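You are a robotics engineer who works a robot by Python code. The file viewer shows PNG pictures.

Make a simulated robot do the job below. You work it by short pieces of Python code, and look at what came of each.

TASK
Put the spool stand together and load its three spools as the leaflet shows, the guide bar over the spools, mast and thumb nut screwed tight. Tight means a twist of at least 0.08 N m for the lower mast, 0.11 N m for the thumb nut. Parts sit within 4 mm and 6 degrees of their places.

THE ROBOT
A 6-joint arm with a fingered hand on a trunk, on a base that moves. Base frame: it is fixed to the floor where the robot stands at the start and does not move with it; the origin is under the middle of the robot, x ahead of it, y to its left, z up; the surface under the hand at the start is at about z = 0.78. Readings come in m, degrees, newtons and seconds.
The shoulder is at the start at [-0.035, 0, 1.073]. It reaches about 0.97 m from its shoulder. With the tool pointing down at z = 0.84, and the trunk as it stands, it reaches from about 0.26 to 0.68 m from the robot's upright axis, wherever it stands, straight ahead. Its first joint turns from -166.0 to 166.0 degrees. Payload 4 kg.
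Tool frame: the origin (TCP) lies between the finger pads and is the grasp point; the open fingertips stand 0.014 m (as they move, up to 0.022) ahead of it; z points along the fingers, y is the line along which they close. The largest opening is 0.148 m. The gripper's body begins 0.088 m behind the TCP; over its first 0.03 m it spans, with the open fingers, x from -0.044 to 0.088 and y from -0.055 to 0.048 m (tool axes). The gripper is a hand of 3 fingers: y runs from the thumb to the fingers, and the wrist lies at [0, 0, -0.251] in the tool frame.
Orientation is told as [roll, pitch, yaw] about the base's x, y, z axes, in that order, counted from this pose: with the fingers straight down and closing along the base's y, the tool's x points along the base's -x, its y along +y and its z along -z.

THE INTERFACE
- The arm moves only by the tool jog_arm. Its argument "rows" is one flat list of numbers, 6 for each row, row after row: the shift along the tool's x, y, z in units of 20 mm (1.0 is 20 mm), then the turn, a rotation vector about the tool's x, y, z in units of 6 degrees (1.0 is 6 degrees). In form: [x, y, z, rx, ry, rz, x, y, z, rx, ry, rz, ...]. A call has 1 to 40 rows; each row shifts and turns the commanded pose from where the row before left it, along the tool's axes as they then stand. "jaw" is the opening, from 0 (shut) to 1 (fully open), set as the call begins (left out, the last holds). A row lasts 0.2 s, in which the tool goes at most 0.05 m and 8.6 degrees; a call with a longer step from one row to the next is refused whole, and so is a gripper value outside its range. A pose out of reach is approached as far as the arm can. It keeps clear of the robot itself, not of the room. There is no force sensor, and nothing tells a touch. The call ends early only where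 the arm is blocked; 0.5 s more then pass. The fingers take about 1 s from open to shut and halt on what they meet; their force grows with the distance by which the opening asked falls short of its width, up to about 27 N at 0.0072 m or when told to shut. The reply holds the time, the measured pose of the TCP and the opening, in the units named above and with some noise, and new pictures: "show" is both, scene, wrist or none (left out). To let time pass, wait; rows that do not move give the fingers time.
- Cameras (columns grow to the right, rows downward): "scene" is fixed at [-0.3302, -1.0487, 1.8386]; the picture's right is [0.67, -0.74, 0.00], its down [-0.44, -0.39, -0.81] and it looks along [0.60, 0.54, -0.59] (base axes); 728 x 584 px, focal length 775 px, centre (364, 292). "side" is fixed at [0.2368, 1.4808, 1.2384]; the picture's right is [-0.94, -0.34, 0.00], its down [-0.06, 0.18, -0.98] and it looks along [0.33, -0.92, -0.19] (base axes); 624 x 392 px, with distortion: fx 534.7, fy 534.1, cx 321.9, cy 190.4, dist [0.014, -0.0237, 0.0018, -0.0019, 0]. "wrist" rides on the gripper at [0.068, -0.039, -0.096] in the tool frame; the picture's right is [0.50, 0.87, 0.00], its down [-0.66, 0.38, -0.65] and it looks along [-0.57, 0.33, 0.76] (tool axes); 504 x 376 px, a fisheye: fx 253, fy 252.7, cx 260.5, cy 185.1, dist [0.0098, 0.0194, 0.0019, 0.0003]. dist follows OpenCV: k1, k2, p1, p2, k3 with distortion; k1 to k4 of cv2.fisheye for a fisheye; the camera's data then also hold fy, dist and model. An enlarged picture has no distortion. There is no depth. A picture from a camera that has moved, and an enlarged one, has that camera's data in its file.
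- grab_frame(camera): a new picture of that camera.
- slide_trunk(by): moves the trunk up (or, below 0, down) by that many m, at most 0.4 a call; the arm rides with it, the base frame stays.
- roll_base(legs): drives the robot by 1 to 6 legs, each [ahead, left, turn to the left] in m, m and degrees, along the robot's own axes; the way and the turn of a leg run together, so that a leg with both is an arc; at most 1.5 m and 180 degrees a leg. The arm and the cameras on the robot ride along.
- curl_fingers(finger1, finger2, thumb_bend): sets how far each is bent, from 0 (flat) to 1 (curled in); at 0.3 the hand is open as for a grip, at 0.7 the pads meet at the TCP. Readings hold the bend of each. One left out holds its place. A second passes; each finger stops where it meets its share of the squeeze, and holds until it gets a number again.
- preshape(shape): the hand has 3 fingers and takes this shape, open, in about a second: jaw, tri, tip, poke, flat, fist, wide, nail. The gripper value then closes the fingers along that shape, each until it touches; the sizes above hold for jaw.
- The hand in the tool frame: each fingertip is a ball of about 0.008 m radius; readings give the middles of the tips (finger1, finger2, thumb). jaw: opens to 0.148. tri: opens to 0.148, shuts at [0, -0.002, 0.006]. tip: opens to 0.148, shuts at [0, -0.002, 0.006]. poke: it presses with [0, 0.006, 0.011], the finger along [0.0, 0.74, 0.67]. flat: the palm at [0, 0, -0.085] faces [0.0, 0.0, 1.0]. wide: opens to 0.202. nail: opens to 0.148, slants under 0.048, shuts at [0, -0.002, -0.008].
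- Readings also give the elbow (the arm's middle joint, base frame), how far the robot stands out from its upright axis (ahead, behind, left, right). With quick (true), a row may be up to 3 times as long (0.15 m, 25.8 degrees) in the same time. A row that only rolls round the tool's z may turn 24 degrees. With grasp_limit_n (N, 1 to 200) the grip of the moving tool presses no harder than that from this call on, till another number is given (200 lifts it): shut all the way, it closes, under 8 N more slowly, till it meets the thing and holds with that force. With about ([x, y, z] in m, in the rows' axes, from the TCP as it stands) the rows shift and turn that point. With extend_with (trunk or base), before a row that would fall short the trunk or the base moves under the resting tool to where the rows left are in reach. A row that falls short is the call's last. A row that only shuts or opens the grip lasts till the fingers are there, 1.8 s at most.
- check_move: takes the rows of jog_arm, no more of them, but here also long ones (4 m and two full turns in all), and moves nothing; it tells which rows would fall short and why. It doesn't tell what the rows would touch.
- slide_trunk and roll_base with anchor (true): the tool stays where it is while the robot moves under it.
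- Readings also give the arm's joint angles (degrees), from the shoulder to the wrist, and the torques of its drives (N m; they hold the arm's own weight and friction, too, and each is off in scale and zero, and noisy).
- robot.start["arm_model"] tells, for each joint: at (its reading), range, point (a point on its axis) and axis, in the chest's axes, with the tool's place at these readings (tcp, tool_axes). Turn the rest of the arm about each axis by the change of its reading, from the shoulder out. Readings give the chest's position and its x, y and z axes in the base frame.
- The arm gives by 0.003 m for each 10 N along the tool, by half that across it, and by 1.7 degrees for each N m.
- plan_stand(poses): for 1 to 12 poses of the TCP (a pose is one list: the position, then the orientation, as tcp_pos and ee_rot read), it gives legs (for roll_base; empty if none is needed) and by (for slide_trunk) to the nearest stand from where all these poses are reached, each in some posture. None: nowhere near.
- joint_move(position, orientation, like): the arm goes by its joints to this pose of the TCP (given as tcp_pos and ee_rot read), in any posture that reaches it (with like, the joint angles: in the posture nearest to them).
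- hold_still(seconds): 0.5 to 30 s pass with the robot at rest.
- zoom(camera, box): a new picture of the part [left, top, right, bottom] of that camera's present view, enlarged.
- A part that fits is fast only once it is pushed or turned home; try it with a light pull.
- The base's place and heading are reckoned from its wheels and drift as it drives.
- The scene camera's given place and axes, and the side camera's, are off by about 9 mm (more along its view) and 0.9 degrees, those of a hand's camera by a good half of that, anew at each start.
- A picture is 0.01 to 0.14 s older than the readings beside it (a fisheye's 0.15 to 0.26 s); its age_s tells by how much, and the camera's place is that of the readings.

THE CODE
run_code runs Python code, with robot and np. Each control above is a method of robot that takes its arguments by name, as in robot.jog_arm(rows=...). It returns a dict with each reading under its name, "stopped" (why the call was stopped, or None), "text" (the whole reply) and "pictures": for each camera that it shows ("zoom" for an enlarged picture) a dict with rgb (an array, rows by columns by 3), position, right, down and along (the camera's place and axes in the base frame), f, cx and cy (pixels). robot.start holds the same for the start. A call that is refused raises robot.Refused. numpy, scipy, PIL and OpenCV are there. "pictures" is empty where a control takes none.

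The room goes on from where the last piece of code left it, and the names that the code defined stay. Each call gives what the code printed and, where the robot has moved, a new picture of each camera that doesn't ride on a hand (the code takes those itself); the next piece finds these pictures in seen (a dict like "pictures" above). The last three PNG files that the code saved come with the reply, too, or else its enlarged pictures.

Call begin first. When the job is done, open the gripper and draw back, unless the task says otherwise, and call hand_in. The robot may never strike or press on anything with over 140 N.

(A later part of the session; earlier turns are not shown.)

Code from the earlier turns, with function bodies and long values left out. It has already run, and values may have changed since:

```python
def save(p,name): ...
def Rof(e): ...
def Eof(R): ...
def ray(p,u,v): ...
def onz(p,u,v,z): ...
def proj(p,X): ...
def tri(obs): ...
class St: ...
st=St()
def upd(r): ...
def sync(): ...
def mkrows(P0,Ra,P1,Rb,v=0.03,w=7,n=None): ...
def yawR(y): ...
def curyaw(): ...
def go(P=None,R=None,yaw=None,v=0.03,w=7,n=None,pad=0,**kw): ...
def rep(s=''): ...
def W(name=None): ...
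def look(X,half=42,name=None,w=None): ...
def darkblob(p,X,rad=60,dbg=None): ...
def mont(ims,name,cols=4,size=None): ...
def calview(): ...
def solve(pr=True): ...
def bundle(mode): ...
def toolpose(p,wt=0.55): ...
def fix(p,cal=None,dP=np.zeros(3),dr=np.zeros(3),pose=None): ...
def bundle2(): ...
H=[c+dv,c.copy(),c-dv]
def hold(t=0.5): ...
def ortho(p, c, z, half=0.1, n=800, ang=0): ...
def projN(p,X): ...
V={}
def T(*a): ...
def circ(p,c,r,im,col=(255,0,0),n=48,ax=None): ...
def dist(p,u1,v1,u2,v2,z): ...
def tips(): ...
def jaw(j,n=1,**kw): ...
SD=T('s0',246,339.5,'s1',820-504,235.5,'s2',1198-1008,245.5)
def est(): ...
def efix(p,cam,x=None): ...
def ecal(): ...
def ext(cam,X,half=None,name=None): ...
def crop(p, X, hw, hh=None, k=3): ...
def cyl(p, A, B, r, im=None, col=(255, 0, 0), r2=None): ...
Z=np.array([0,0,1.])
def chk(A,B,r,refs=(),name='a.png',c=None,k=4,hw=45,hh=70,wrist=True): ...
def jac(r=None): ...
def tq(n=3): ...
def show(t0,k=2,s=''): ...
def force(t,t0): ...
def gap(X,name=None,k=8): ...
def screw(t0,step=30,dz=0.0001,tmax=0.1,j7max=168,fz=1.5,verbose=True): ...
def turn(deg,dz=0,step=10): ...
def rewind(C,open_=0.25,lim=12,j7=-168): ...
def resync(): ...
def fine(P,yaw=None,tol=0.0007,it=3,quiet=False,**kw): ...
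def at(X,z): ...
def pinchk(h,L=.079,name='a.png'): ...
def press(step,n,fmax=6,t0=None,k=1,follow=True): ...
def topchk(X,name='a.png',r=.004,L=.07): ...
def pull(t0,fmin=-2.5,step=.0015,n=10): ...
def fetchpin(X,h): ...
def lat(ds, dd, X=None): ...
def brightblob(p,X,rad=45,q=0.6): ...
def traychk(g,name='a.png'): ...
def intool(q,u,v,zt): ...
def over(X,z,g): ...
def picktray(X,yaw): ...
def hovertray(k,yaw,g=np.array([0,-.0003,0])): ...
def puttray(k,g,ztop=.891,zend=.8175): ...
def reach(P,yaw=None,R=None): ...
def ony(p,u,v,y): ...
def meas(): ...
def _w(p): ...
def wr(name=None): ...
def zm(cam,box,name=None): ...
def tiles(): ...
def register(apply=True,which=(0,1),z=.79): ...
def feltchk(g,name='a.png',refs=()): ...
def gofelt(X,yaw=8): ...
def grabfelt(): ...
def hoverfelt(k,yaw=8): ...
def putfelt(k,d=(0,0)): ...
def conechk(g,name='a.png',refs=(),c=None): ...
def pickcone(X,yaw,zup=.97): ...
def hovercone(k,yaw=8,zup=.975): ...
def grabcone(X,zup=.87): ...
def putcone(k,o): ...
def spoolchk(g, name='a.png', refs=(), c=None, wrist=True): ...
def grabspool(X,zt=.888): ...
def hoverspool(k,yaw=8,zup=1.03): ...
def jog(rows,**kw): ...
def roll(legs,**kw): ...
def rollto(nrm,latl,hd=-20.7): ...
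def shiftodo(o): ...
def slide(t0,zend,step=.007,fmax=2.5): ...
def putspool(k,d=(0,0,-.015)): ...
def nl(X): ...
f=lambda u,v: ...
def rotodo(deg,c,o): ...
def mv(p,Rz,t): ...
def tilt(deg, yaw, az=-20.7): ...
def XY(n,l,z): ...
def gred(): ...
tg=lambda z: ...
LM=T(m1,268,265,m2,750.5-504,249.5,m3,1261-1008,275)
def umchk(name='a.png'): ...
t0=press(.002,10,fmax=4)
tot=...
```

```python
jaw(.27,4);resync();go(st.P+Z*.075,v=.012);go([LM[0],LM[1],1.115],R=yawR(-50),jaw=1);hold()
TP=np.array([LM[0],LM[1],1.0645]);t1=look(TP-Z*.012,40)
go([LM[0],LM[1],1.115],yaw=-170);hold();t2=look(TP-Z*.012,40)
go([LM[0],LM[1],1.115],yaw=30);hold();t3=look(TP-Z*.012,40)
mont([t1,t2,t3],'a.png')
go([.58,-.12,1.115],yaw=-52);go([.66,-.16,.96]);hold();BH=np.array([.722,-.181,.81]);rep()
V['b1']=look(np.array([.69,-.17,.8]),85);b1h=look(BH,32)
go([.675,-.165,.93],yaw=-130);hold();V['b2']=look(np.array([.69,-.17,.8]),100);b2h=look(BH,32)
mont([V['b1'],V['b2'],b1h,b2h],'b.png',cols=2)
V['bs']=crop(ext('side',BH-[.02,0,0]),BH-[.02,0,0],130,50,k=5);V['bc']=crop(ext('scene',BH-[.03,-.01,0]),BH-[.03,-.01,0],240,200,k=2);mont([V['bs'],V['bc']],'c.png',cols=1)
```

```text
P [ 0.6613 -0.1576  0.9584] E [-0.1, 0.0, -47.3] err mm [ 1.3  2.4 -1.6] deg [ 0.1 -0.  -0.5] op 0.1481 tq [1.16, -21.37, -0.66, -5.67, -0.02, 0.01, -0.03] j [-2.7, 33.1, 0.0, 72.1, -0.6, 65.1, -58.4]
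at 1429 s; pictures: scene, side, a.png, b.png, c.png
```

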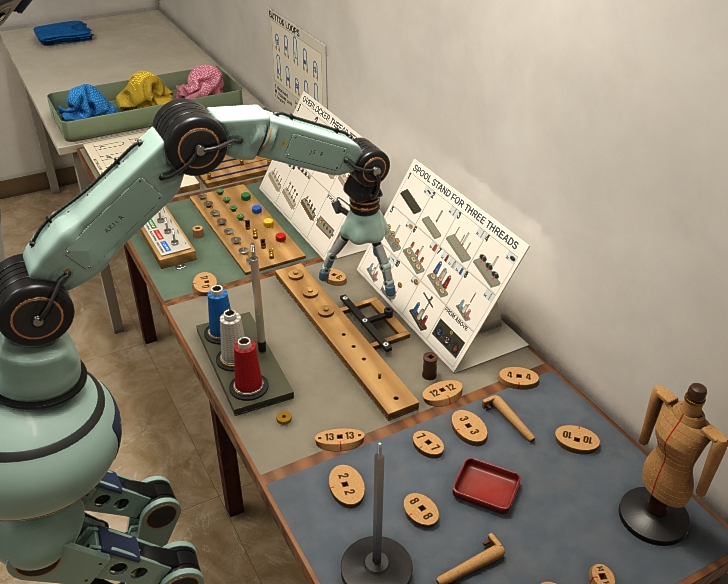

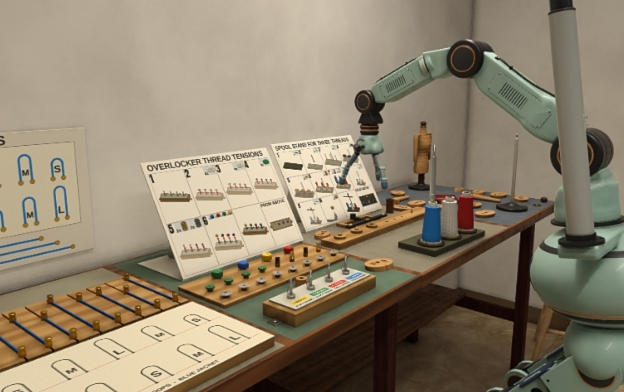

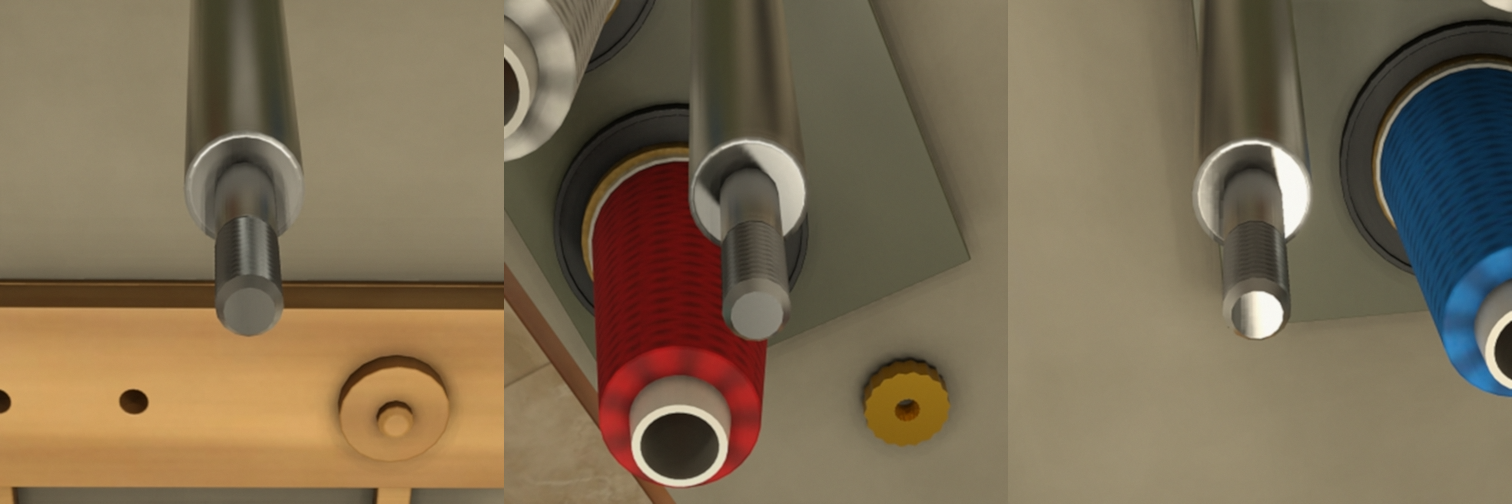

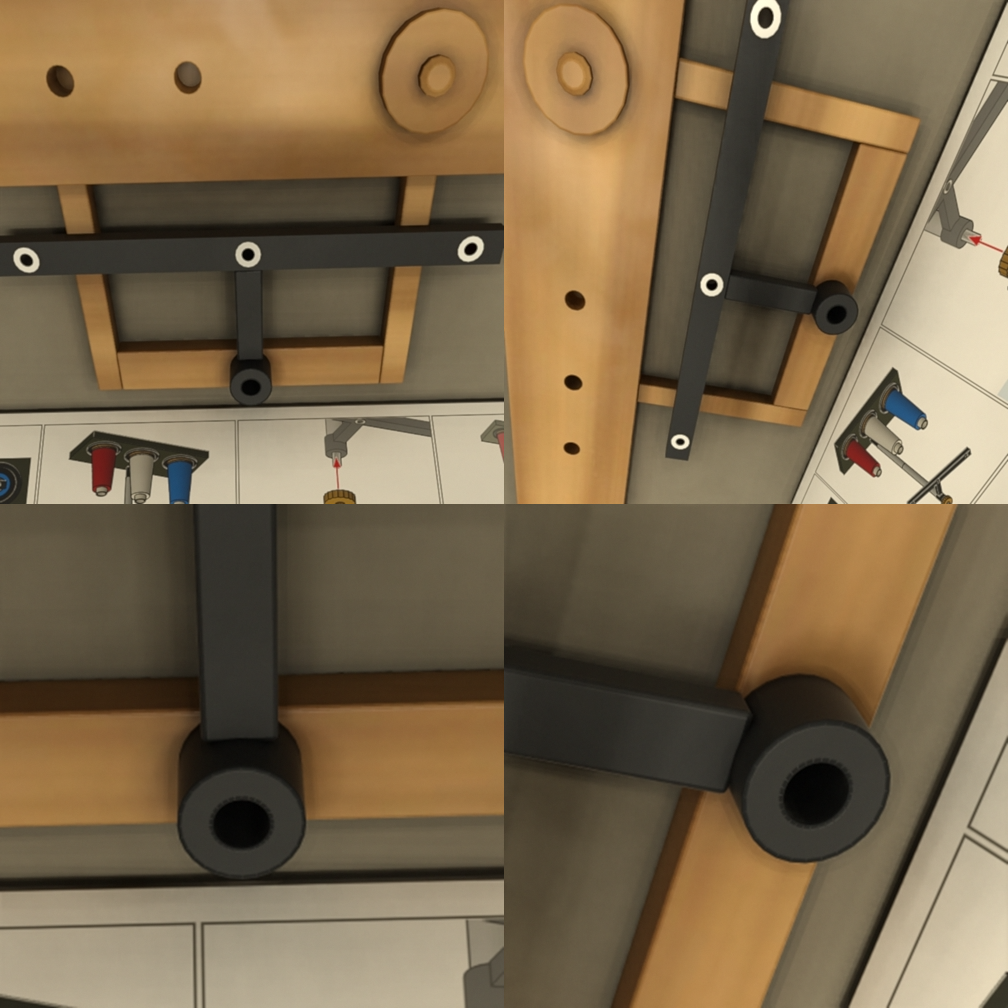

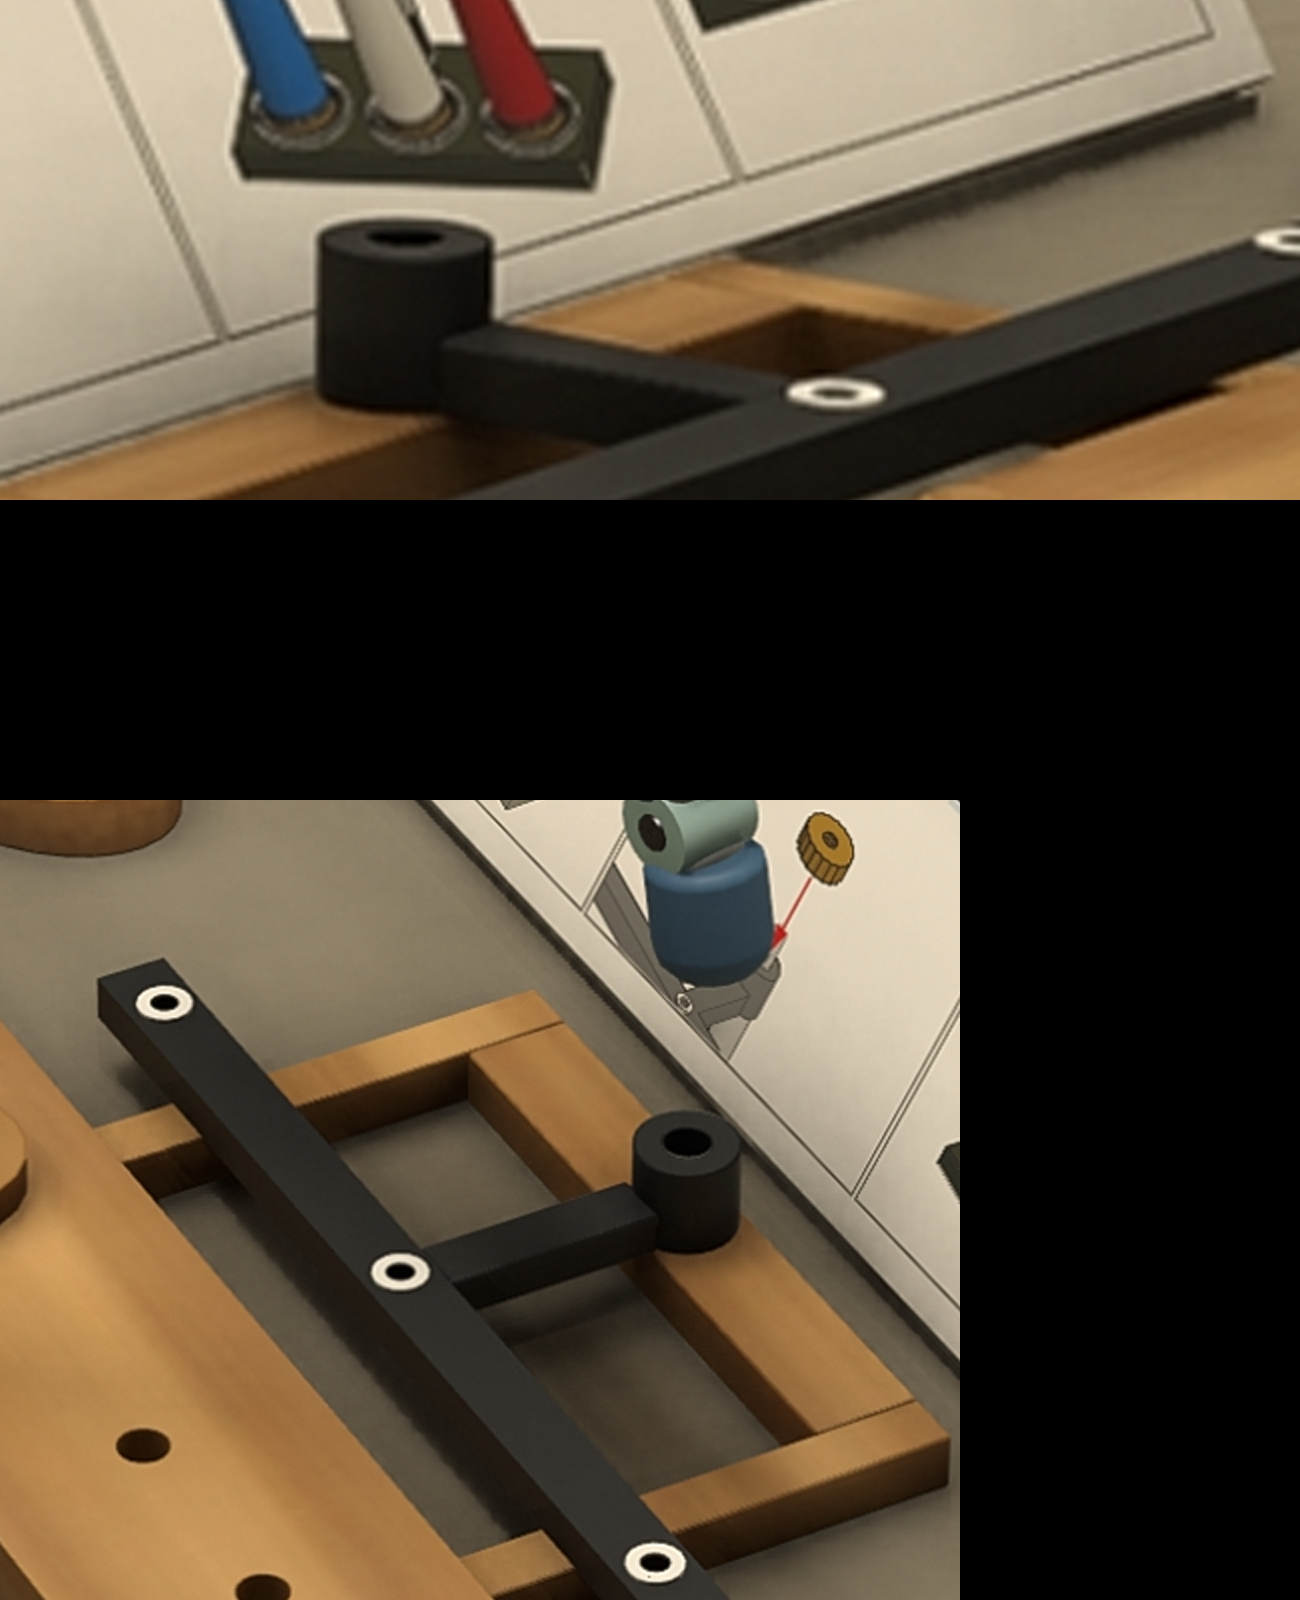

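```python
TP=T(t1,250,311,t2,757-504,315,t3,1258-1008,314);TS=T(t1,244,188,t2,748-504,194,t3,1252-1008,194)
BH=T(b1h,241.5,823-504,b2h,816-504,793-504)
EY=[T('b1',470.5,249,'b2',765-504,19),T('b1',248,254,'b2',711.5-504,285),T('b1',26,260,'b2',680-504,442)]
ang=lambda v:np.degrees(np.arctan2(v[1],v[0]))
print('bar dir',ang(EY[0]-EY[2]),np.linalg.norm(EY[0]-EY[2]),'plate dir',ang(H[0]-H[2]),'arm',ang(EY[1]-BH),np.linalg.norm((EY[1]-BH)[:2]),'mast->mid',ang(H[1]-SD))
print('hub od',dist(b1h,178,823-504,305,823-504,BH[2]),'id',dist(b1h,213,823-504,270,823-504,BH[2]),'arm w',dist(b1h,200,735-504,278,735-504,EY[1][2]))
print('leaflet foot',nl(onz(b1h,240,887-504,.787)),nl(BH))
q=V['bs'];sc=np.linalg.norm(proj(q,BH)-proj(q,BH+Z*.001));print('hub h',(390-237)/sc,'bar h',70/sc)
```

```text
[ 0.4578 -0.0751  1.0646] [[1.5, 3.0], [0.4, -0.7], [2.9, -2.6]]
[ 0.4579 -0.0751  1.0311] [[2.1, 2.2], [2.2, -0.4], [3.7, -2.2]]
[ 0.7327 -0.1866  0.8075] [[-0.1, 0.1], [-0.1, -0.1]]
[ 0.7084 -0.0789  0.8002] [[0.3, -0.3], [0.2, 0.5]]
[ 0.6763 -0.166   0.8002] [[-0.0, 0.0], [-0.0, -0.0]]
[ 0.6444 -0.2529  0.801 ] [[-0.1, 0.2], [-0.1, -0.1]]
bar dir 69.78165096302428 0.18537150826209553 plate dir 66.05444448222241 arm 159.84375553194647 0.06004696338192483 mast->mid 155.98897083003806
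hub od 19.812788044064526 id 8.892352608476997 arm w 12.089579100648702
leaflet foot [0.777 0.084 0.787] [0.751 0.084 0.807]
hub h 17.727215157283876 bar h 8.110490594835762
at 1429 s; pictures: none, as the robot has not moved
```

```python
rep()
```

```text
 P [ 0.6752 -0.1624  0.9299] E [0.1, 0.1, -125.1] err mm [ 0.2  2.6 -0.1] deg [-0.1  0.1 -0.7] op 0.1481 tq [1.27, -21.76, -0.67, -5.91, 0.02, 0.02, -0.06] j [-2.6, 37.4, 0.0, 69.4, -0.4, 63.6, 19.2]
at 1429 s; pictures: none, as the robot has not moved
```

```python
w=W('a.png')
p=ext('scene',BH,70,'b.png')
p=ext('side',BH,70,'c.png')
print(st.P,curyaw(),BH,EY,TP,TS)
```

```text
[ 0.675 -0.165  0.93 ] -125.3 [ 0.7327 -0.1866  0.8075] [array([ 0.7084, -0.0789,  0.8002]), array([ 0.6763, -0.166 ,  0.8002]), array([ 0.6444, -0.2529,  0.801 ])] [ 0.4578 -0.0751  1.0646] [ 0.4579 -0.0751  1.0311]
at 1429 s; pictures: a.png, b.png, c.png
```

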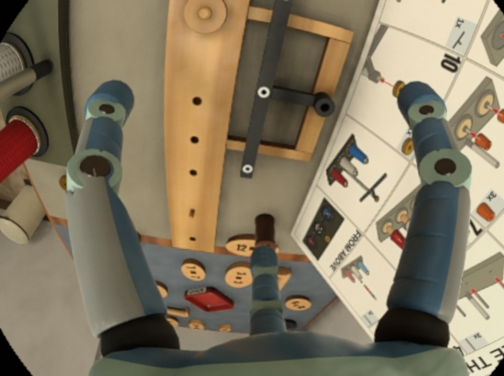

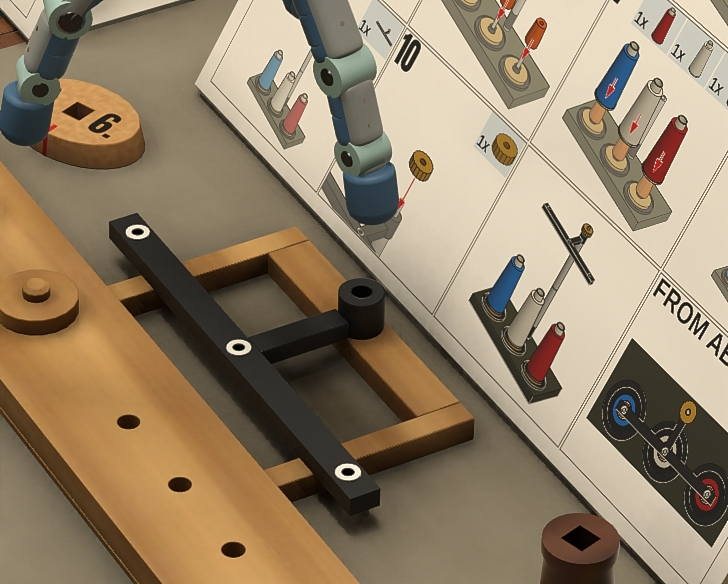

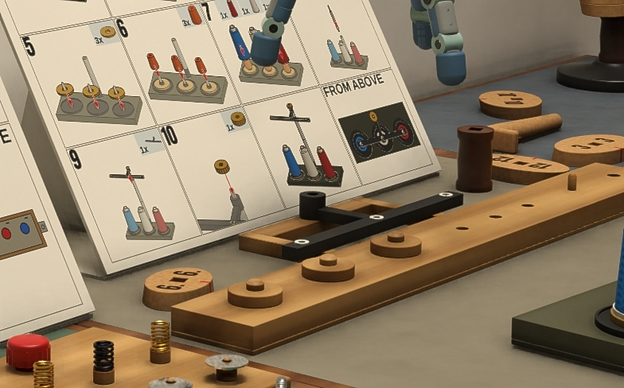

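```python
jaw(0.22,3)
AD=np.array([np.cos(np.radians(159.8)),np.sin(np.radians(159.8)),0]);BD=np.array([np.cos(np.radians(69.8)),np.sin(np.radians(69.8)),0])
J0=EY[1].copy()
go([J0[0]-.004*AD[0],J0[1]-.004*AD[1],0.93],yaw=-230.2)
fine([J0[0]-.004*AD[0],J0[1]-.004*AD[1],0.86])
rep()
V['g1']=W('a.png');V['g1z']=look(J0,45,'b.png',V['g1']);V['g1h']=look(BH,45,'c.png',V['g1'])
print(tips())
```

```text
fine [ 0.6801 -0.1673  0.86  ] err [-0.4 -0.2 -0.1] it 1 E [-0.1, -0.1, 134.5]
 P [ 0.6819 -0.1672  0.86  ] E [-0.1, -0.1, 134.5] err mm [ 1.4 -0.1 -0.1] deg [ 0.1 -0.1 -0.5] op 0.0318 tq [1.16, -22.7, -0.75, -5.62, 0.02, -0.04, -0.02] j [-2.3, 43.6, 0.0, 69.5, -0.2, 57.1, 119.3]
[[ 0.0206  0.0117  0.0052]
 [-0.0208  0.0124  0.0055]
 [ 0.0006 -0.0233  0.0061]]
at 1437 s; pictures: scene, side, a.png, b.png, c.png
```

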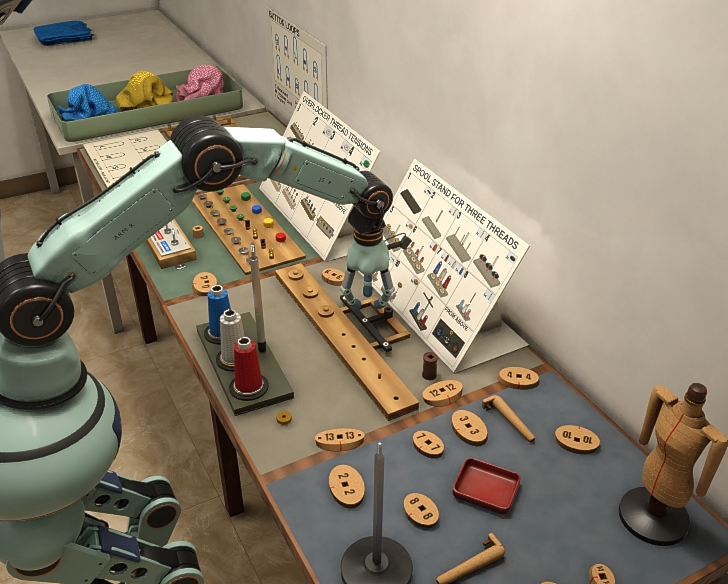

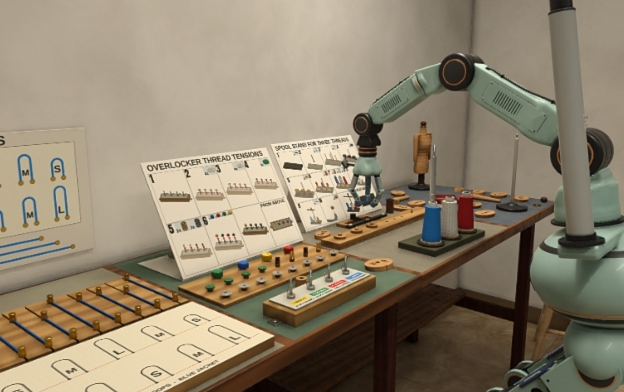

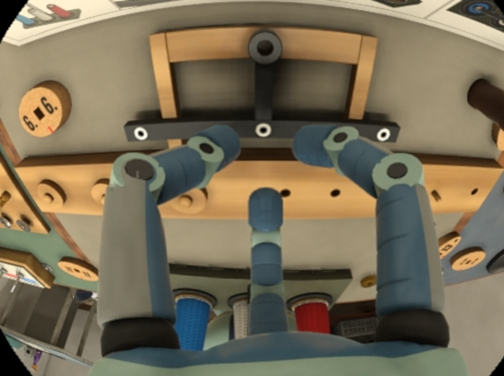

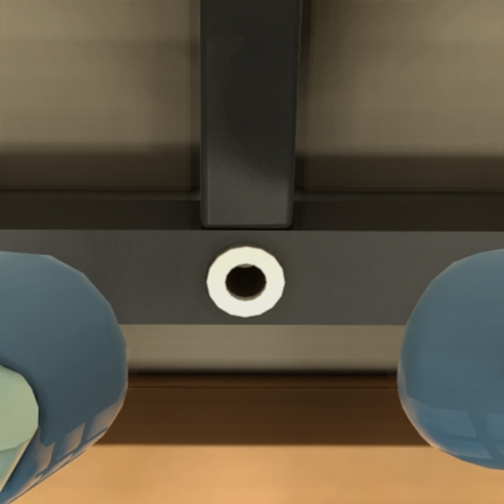

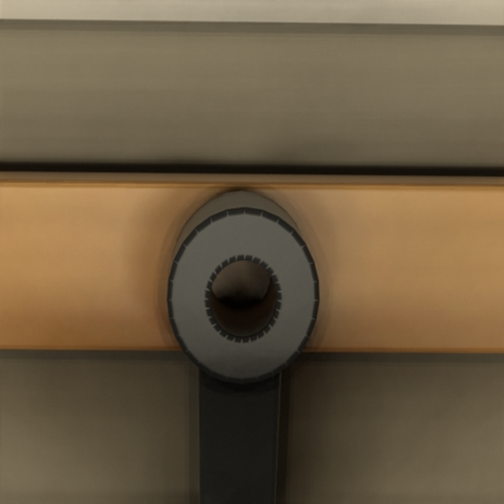

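```python
q=V['g1z']
def ab(X): d=X-J0;return np.round([d@AD*1e3,d@BD*1e3],1)
for n,u,v,z in [('eye',245.5,281,.8),('bar out',245,323.5,.8),('bar in',160,229.5,.8),('bar in',340,230.5,.8),('arm L',202,215,.8),('arm R',294,215,.8),('arm L',201,20,.8),('arm R',299,20,.8),('board top',250,445,.798),('board bot',250,378,.781),('board bot2',250,375,.78)]:
    print(n,ab(onz(q,u,v,z)))
q=V['g1h']
print('hub',ab(onz(q,243,297,.8075)),ab(onz(q,167,297,.8075)),ab(onz(q,319,297,.8075)),ab(onz(q,243,208,.8075)),ab(onz(q,243,384,.8075)),'bore',ab(onz(q,210,298,.8075)),ab(onz(q,276,298,.8075)))
print('BH',ab(BH))
V['g1l']=look(EY[0],42,'a.png');V['g1r']=look(EY[2],42,'b.png')
```

```text
eye [2.4 0.6]
bar out [9.  0.6]
bar in [-5.  12.1]
bar in [ -5.1 -11.8]
arm L [-7.1  6.5]
arm R [-7.2 -5.6]
arm L [-32.    6.6]
arm R [-32.1  -5.1]
board top [31.1 -0.7]
board bot [30. -1.]
board bot2 [30. -1.]
hub [-57.9   0.7] [-57.8  10.9] [-58.   -9.5] [-67.7   1. ] [-47.2   0.5] bore [-57.7   5.1] [-57.8  -3.7]
BH [-60.   0.]
at 1437 s; pictures: a.png, b.png
```

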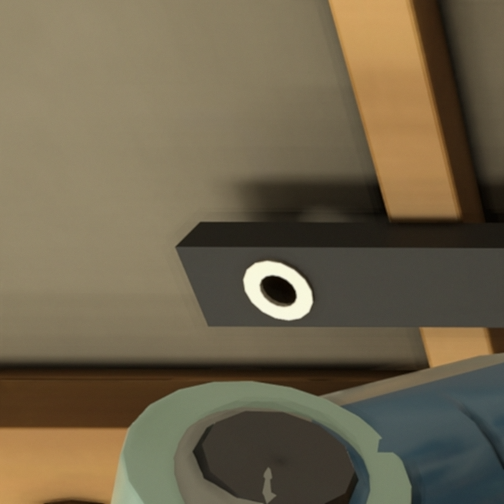

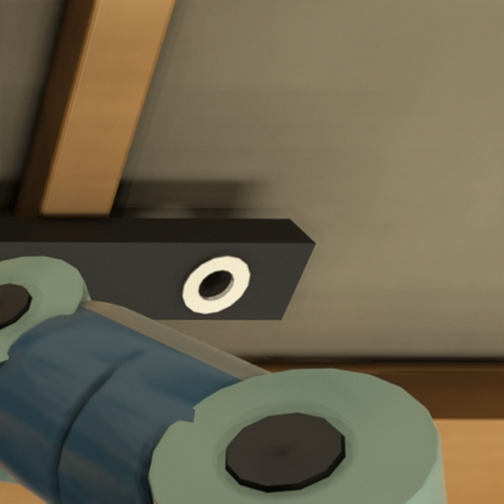

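```python
q=V['g1z']
for z in(.790,.792,.794): print(z,ab(onz(q,160,199,z)))
def AB(a,b,z): return np.r_[(J0+AD*a*1e-3+BD*b*1e-3)[:2],z]
jaw(0.21,2)
fine(at(AB(-5.5,0.3,0),0.822))
V['g2']=W('a.png');V['g2z']=look(J0,60,'b.png',V['g2']);V['g2h']=look(BH,45,'c.png',V['g2'])
P,R=est()
for t in tips(): X=P+R@t;print(ab(X),X[2])
```

```text
0.79 [-4.7 12.4]
0.792 [-5.6 12.3]
0.794 [-6.5 12.2]
fine [ 0.6806 -0.168   0.822 ] err [-0.4  0.4  0. ] it 1 E [-0.1, -0.1, 134.5]
[-17.8 -21. ] 0.8168350362115077
[18.6 -1.2] 0.8165863834238243
[-17.7  19.3] 0.8160450682065443
at 1440 s; pictures: scene, side, a.png, b.png, c.png
```

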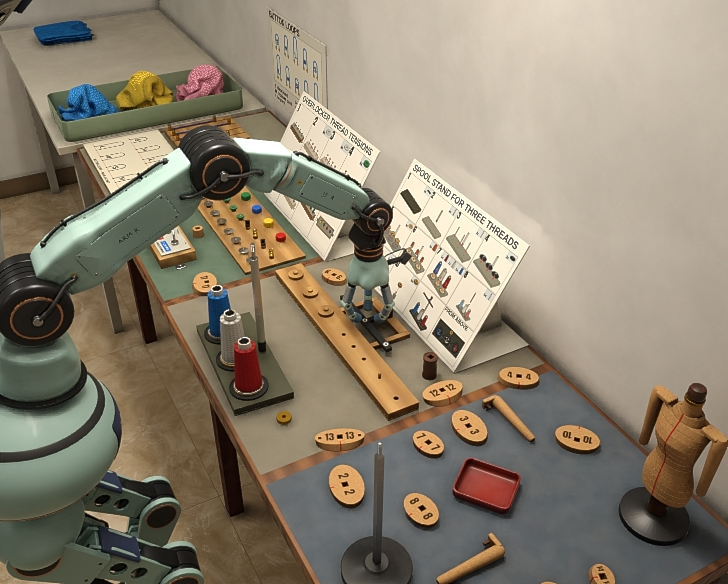

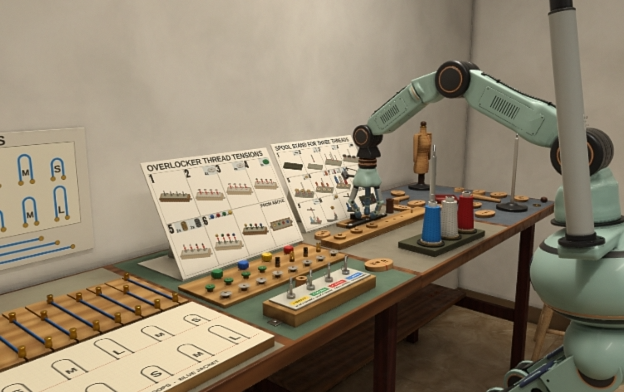

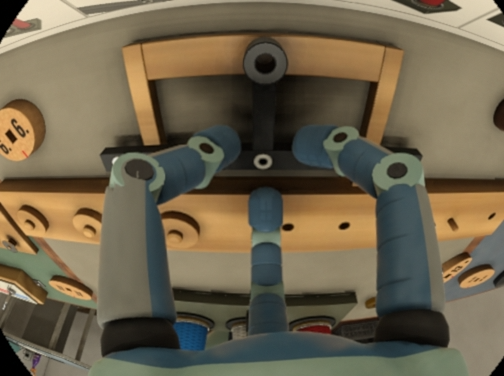

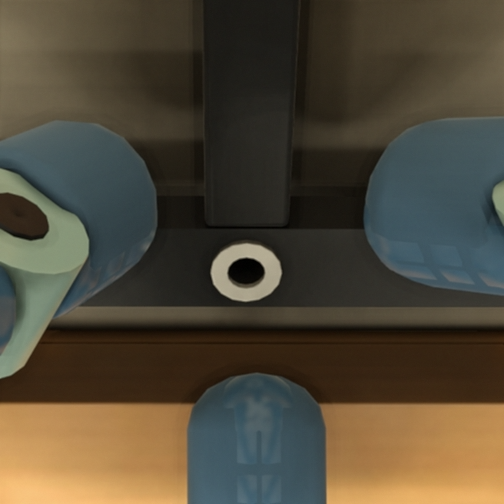

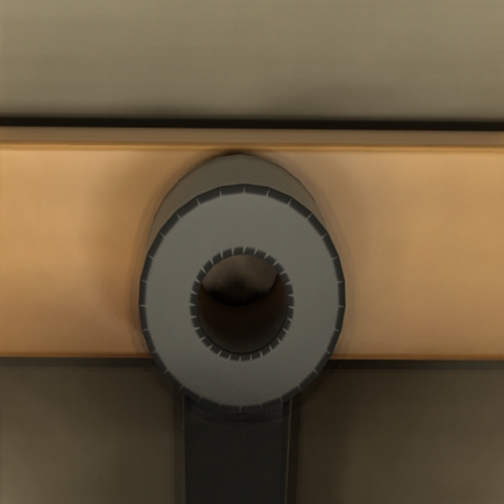

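```python
q=V['g2z']
for n,u,v,z in [('eye',246,271,.8),('bar out',245,306.5,.8),('bar in',180,228.5,.8),('bar in',330,229.5,.8),('arm L',205,215,.8),('arm R',290,215,.8),('board top',160,402,.798),('board bot',180,330,.78)]:
    print(n,ab(onz(q,u,v,z)))
print('hub',ab(onz(V['g2h'],242,301,.8075)))
X=T('g1z',245.5,281,'g2z',246,271);print(ab(X));X=T('g1h',243,297,'g2h',242,301);print(ab(X))
im=np.asarray(q['rgb']).copy()
for t in tips():
    X=q['P']+q['R']@t;cyl(q,X,X+(X-q['position'])*1e-4,.008,im);print(ab(X),X[2])
mont([im],'a.png')
```

```text
eye [2.1 0.6]
bar out [8.8 0.7]
bar in [-5.4 10.3]
bar in [ -5.3 -11.4]
arm L [-7.7  6.7]
arm R [-7.7 -5.5]
board top [30.7 14.7]
board bot [29.5 11.9]
hub [-58.2   0.6]
[ 0.6733 -0.1642  0.7981] [[-0.0, -0.0], [0.0, 0.0]]
[3.5 0.6]
[ 0.7299 -0.1851  0.802 ] [[0.5, -0.0], [-0.6, 0.0]]
[-56.9   0.5]
[-17.8 -21. ] 0.8168350362115077
[18.6 -1.2] 0.8165863834238243
[-17.7  19.3] 0.8160450682065443
at 1440 s; pictures: a.png
```

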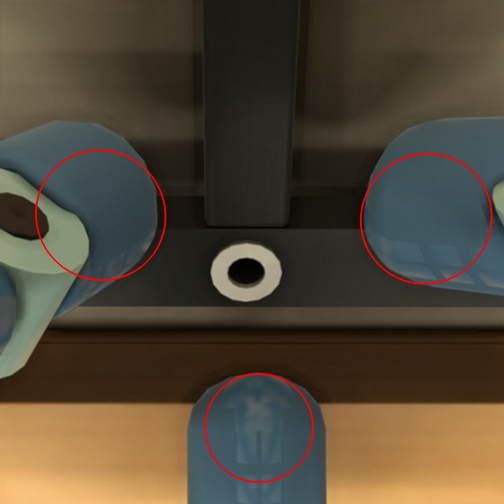

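```python
go(st.P+BD*.0013+AD*.0002)
t0=press(.005,1,fmax=2.5)
press(.003,4,fmax=2.5,t0=t0)
V['g3']=W('a.png');V['g3z']=look(J0,60,'b.png',V['g3'])
P,R=est()
for t in tips(): X=P+R@t;print(ab(X),X[2])
```

```text
cmd z 0.8170 P [ 0.6815 -0.1678  0.818 ] lag 1.0 F [-0. -0. -0.] op 0.0318
cmd z 0.8140 P [ 0.6811 -0.1669  0.8138] lag -0.1 F [-0.1 -0.1 -0.3] op 0.0318
cmd z 0.8110 P [ 0.6811 -0.1675  0.8123] lag 1.3 F [ 0.  -0.1 -0.3] op 0.0318
cmd z 0.8080 P [ 0.6808 -0.1675  0.8084] lag 0.4 F [-0.  -0.2 -0.3] op 0.0318
cmd z 0.8050 P [ 0.6818 -0.1672  0.8061] lag 1.1 F [ 0.7 -0.2  1.6] op 0.0296
[-17.7 -19.6] 0.80076534182911
[16.6  0.3] 0.8002158599622871
[-17.3  21.4] 0.8004517637706534
at 1447 s; pictures: scene, side, a.png, b.png
```

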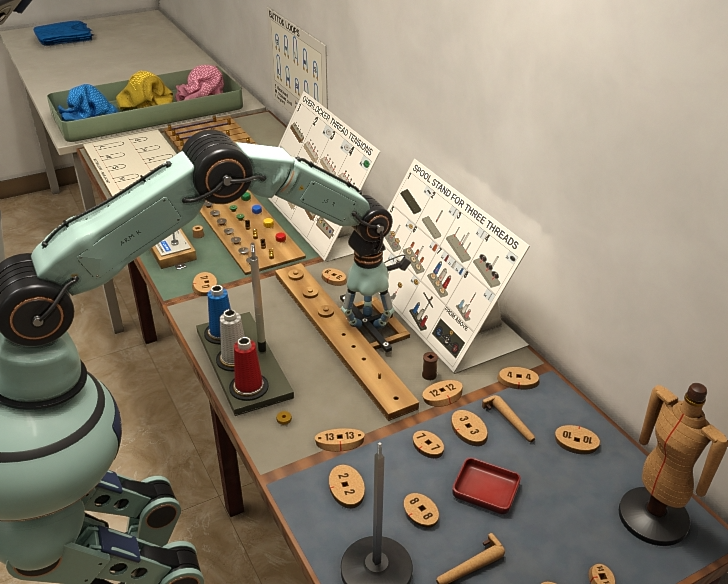

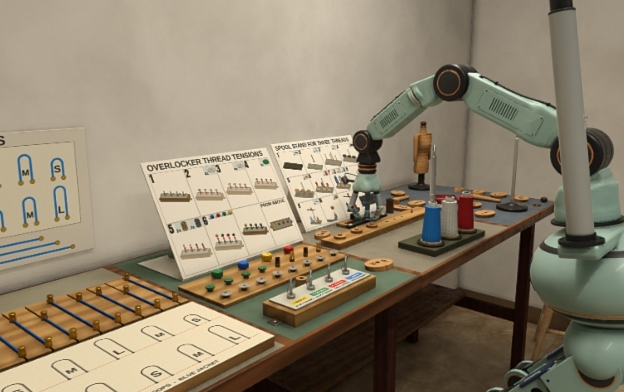

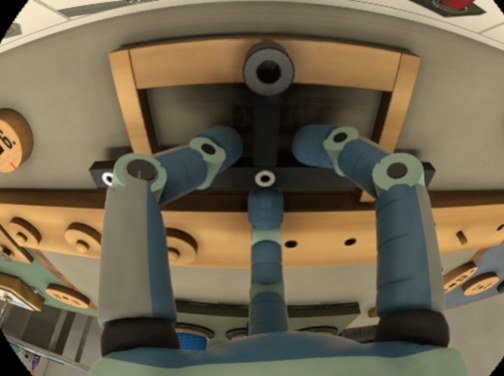

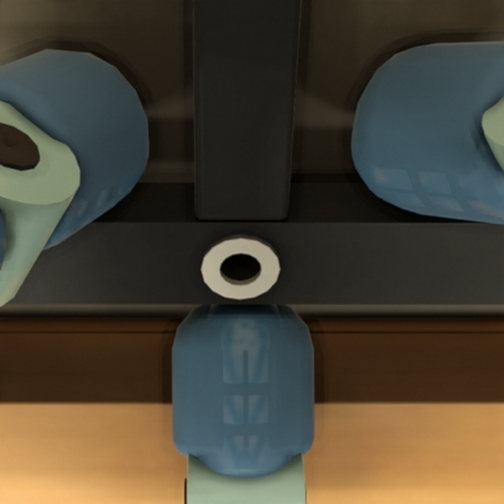

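```python
go(st.P-AD*.003);show(t0,1)
for i in range(3):
    go(st.P-AD*.0016-Z*.0012);t,F=show(t0,1)
    if np.linalg.norm(F)>3: break
V['g3']=W('a.png');V['g3z']=look(J0,60,'b.png',V['g3'])
P,R=est()
for t in tips(): X=P+R@t;print(ab(X),X[2])
ext('side',J0,40,'c.png');
```

```text
cmd [ 0.6842 -0.1681  0.805 ] P [ 0.6838 -0.1686  0.8061] yaw -225.8 F [ 0.1  0.  -0.5] dT [-0.03  -0.033  0.01 ] op 0.0303
 cmd [ 0.6857 -0.1687  0.8038] P [ 0.6854 -0.1681  0.8037] yaw -225.7 F [-0.2 -0.1  0.1] dT [ 0.01  -0.073  0.01 ] op 0.0302
 cmd [ 0.6872 -0.1692  0.8026] P [ 0.6871 -0.1691  0.804 ] yaw -225.7 F [ 0.  -0.1 -0.4] dT [ 0.01  -0.033 -0.01 ] op 0.0302
 cmd [ 0.6887 -0.1698  0.8014] P [ 0.6895 -0.1696  0.8018] yaw -225.7 F [ 0.1  0.  -0.5] dT [ 0.03  -0.023  0.01 ] op 0.0302
[-25.8 -19.2] 0.7965307865351565
[9.5 0.4] 0.7963060783262855
[-25.3  21.9] 0.7961640370777903
at 1451 s; pictures: scene, side, a.png, b.png, c.png
```

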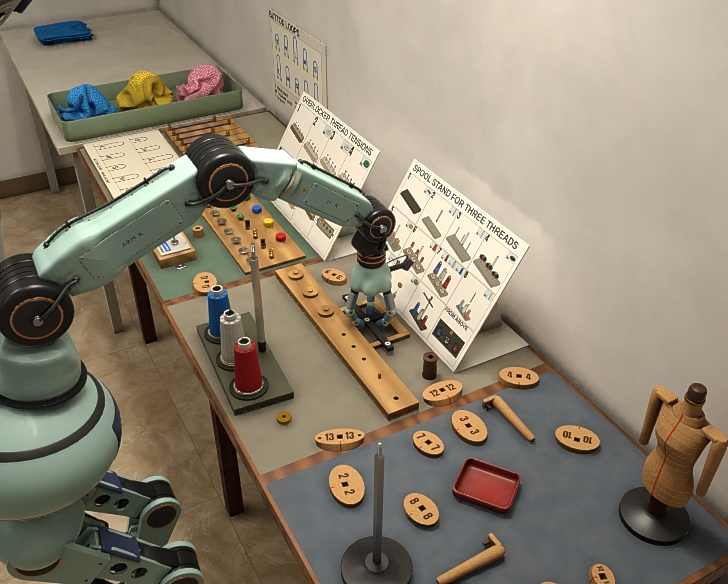

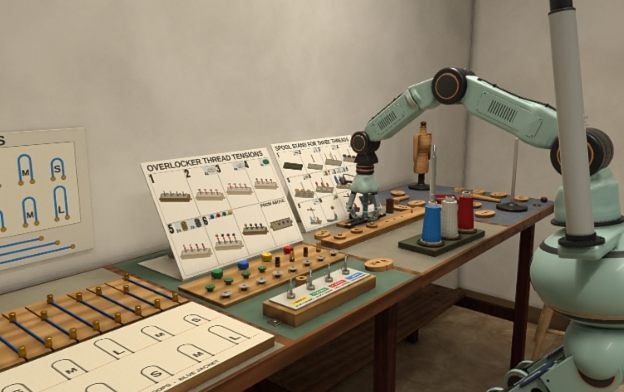

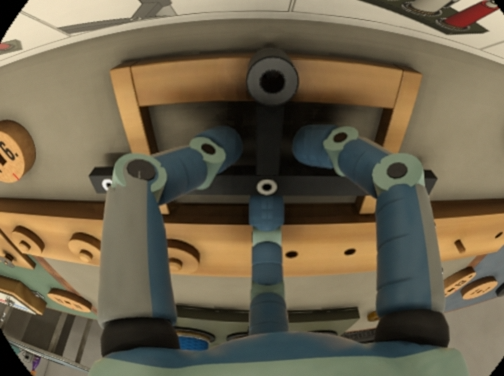

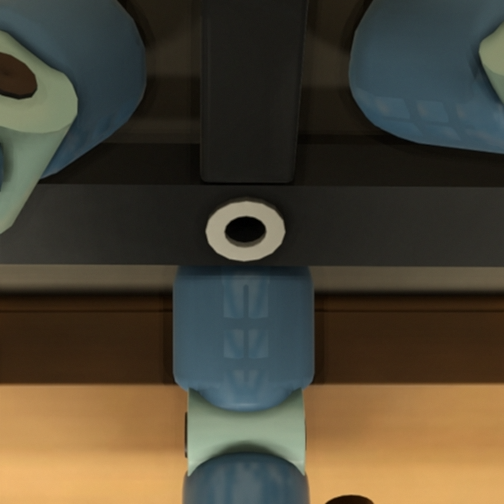

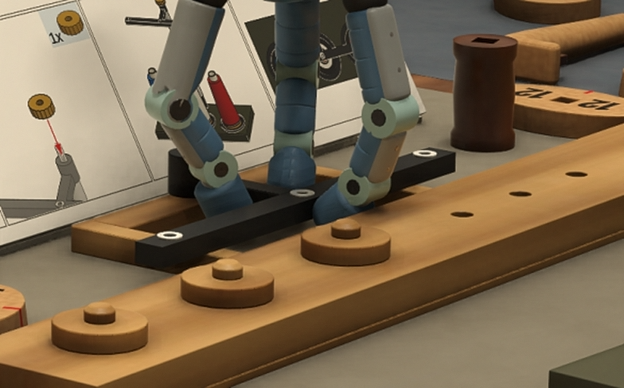

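```python
jaw(0,6,grasp_limit_n=7);show(t0,1);print(tips())
jaw(0,4,grasp_limit_n=16);show(t0,1);print(tips())
V['g4']=W('a.png');V['g4h']=look(BH,45,None,V['g4'])
for i in range(3): go(st.P+Z*.003);show(t0,1)
go(st.P+Z*.01);show(t0,2);print(tips())
V['g5']=W('b.png')
mont([ext('side',J0+Z*.01,45),ext('scene',J0+Z*.01,55)],'c.png')
```

```text
cmd [ 0.6887 -0.1698  0.8014] P [ 0.6894 -0.1696  0.8018] yaw -225.7 F [ 0.  -0.  -0.9] dT [-0.01  -0.003 -0.01 ] op 0.0136
[[ 0.0132  0.0081  0.0062]
 [-0.0159  0.0111  0.0062]
 [-0.0005 -0.0119  0.0058]]
 cmd [ 0.6887 -0.1698  0.8014] P [ 0.6894 -0.1696  0.8018] yaw -225.7 F [-0.1 -0.  -0.3] dT [-0.01  -0.033 -0.01 ] op 0.0127
[[ 0.0133  0.0084  0.0055]
 [-0.016   0.0097  0.0049]
 [-0.0005 -0.0119  0.0058]]
 cmd [ 0.6887 -0.1698  0.8044] P [ 0.6902 -0.1697  0.8049] yaw -225.7 F [ 0.1 -0.2 -0.7] dT [ 0.01  -0.003  0.   ] op 0.0127
 cmd [ 0.6887 -0.1698  0.8074] P [ 0.6894 -0.1707  0.8075] yaw -225.7 F [-0.1 -0.1 -0.6] dT [ 0.01  -0.013 -0.03 ] op 0.0125
 cmd [ 0.6887 -0.1698  0.8104] P [ 0.6886 -0.1704  0.8107] yaw -225.7 F [-0.  -0.1 -0.6] dT [ 0.    -0.013 -0.01 ] op 0.0125
 cmd [ 0.6887 -0.1698  0.8204] P [ 0.6887 -0.1694  0.8204] yaw -225.7 F [-0.1  0.  -0.6] dT [-0.01  -0.018  0.005] op 0.0125
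[[ 0.0131  0.0076  0.0047]
 [-0.016   0.0097  0.0049]
 [-0.0005 -0.0119  0.0058]]
at 1459 s; pictures: scene, side, a.png, b.png, c.png
```

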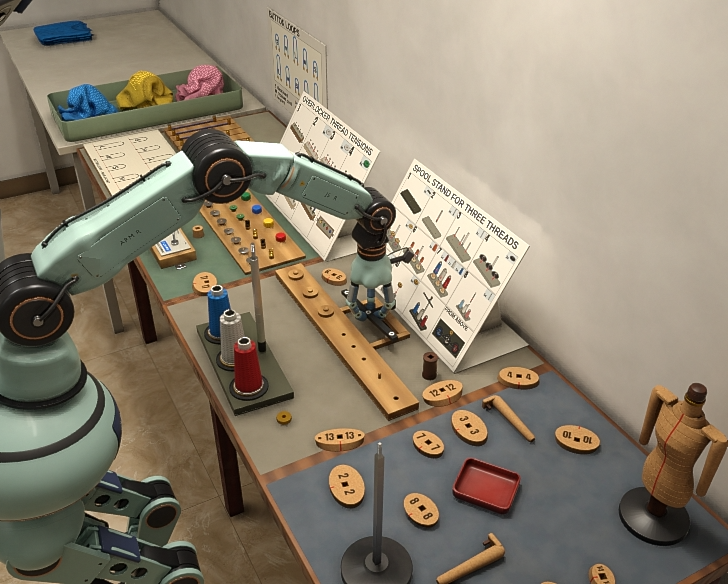

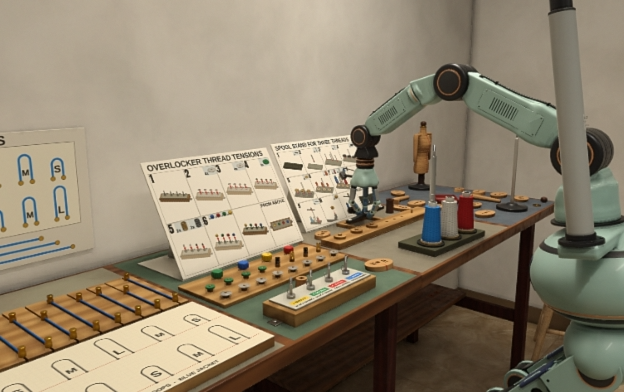

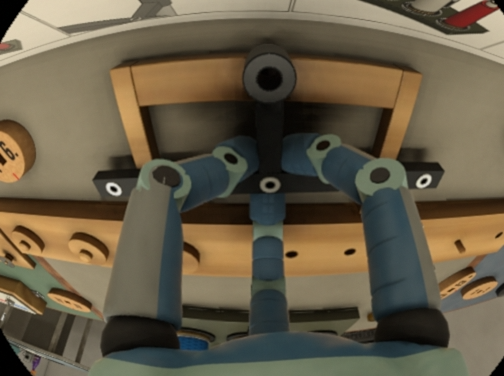

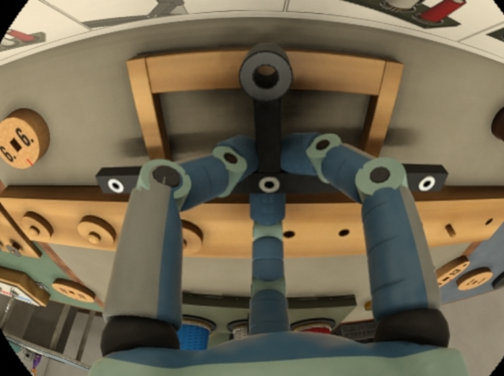

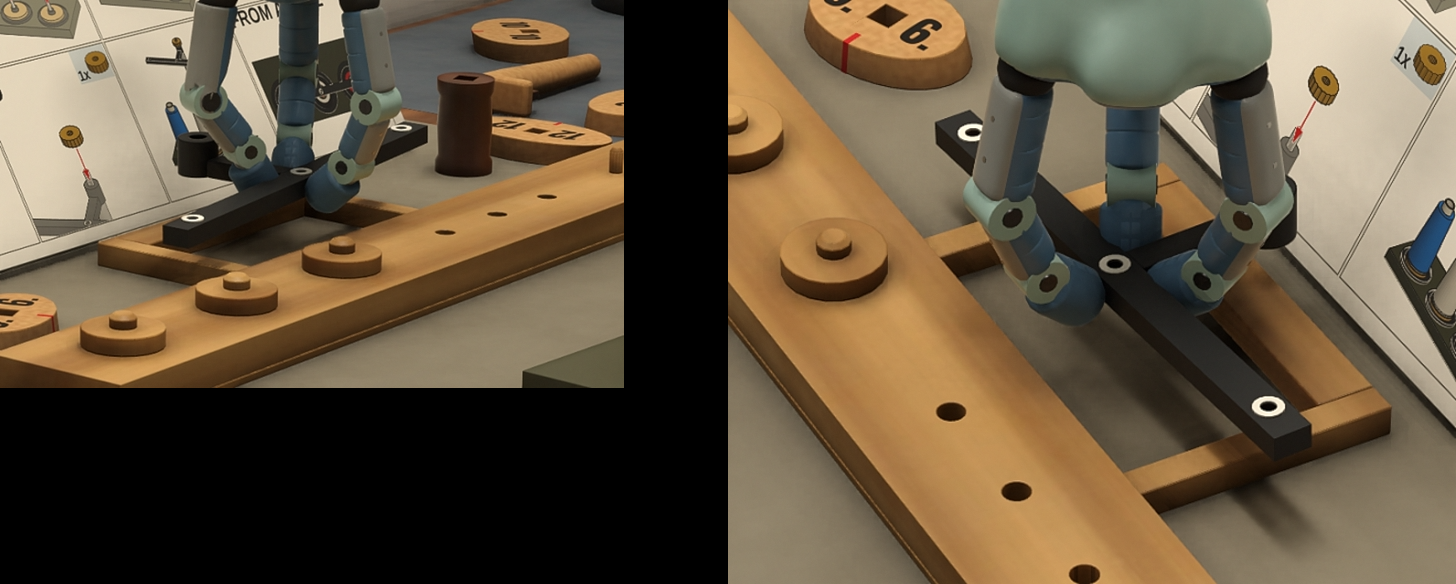

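```python
go(st.P+Z*.04,v=.012)
go([0.60,-0.135,1.0],v=.02)
print(reach([0.56,-0.12,1.12]));print(reach([0.405,-0.052,1.12],yaw=-234))
go([0.56,-0.12,1.12],v=.02);hold(1);rep();print(tips())
V['h0']=W('a.png')
P,R=est();hubg=P+R@np.array([0.049,-0.028,-0.005])
V['hh']=fix(zm('wrist',[266-42,74-42,266+42,74+42]));V['hl']=fix(zm('wrist',[116-42,185-42,116+42,185+42]));V['hr']=fix(zm('wrist',[427-42,183-42,427+42,183+42]));V['hm']=fix(zm('wrist',[268-42,185-42,268+42,185+42]))
mont([V[k] for k in('hh','hm','hl','hr')],'b.png',cols=2)
V['hs']=ext('scene',P,70);V['hd']=ext('side',P,52);mont([V['hs'],V['hd']],'c.png')
```

```text
every row is in reach
fingertips at the last pose, as now bent (base frame): [[0.597, -0.098, 1.115], [0.575, -0.08, 1.114], [0.602, -0.076, 1.114]]
every row is in reach
fingertips at the last pose, as now bent (base frame): [[0.436, -0.043, 1.115], [0.415, -0.023, 1.114], [0.442, -0.021, 1.114]]
 P [ 0.5608 -0.122   1.1207] E [-0.1, -0.1, 134.5] err mm [ 0.8 -2.   0.7] deg [ 0.1 -0.1 -0.5] op 0.0133 tq [1.32, -15.3, -0.7, -6.37, 0.0, -0.03, -0.05] j [-2.5, 9.7, 0.0, 83.9, -0.3, 76.7, 119.4]
[[ 0.0131  0.0076  0.0047]
 [-0.016   0.0097  0.0049]
 [-0.0005 -0.0119  0.0058]]
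at 1466 s; pictures: scene, side, a.png, b.png, c.png
```

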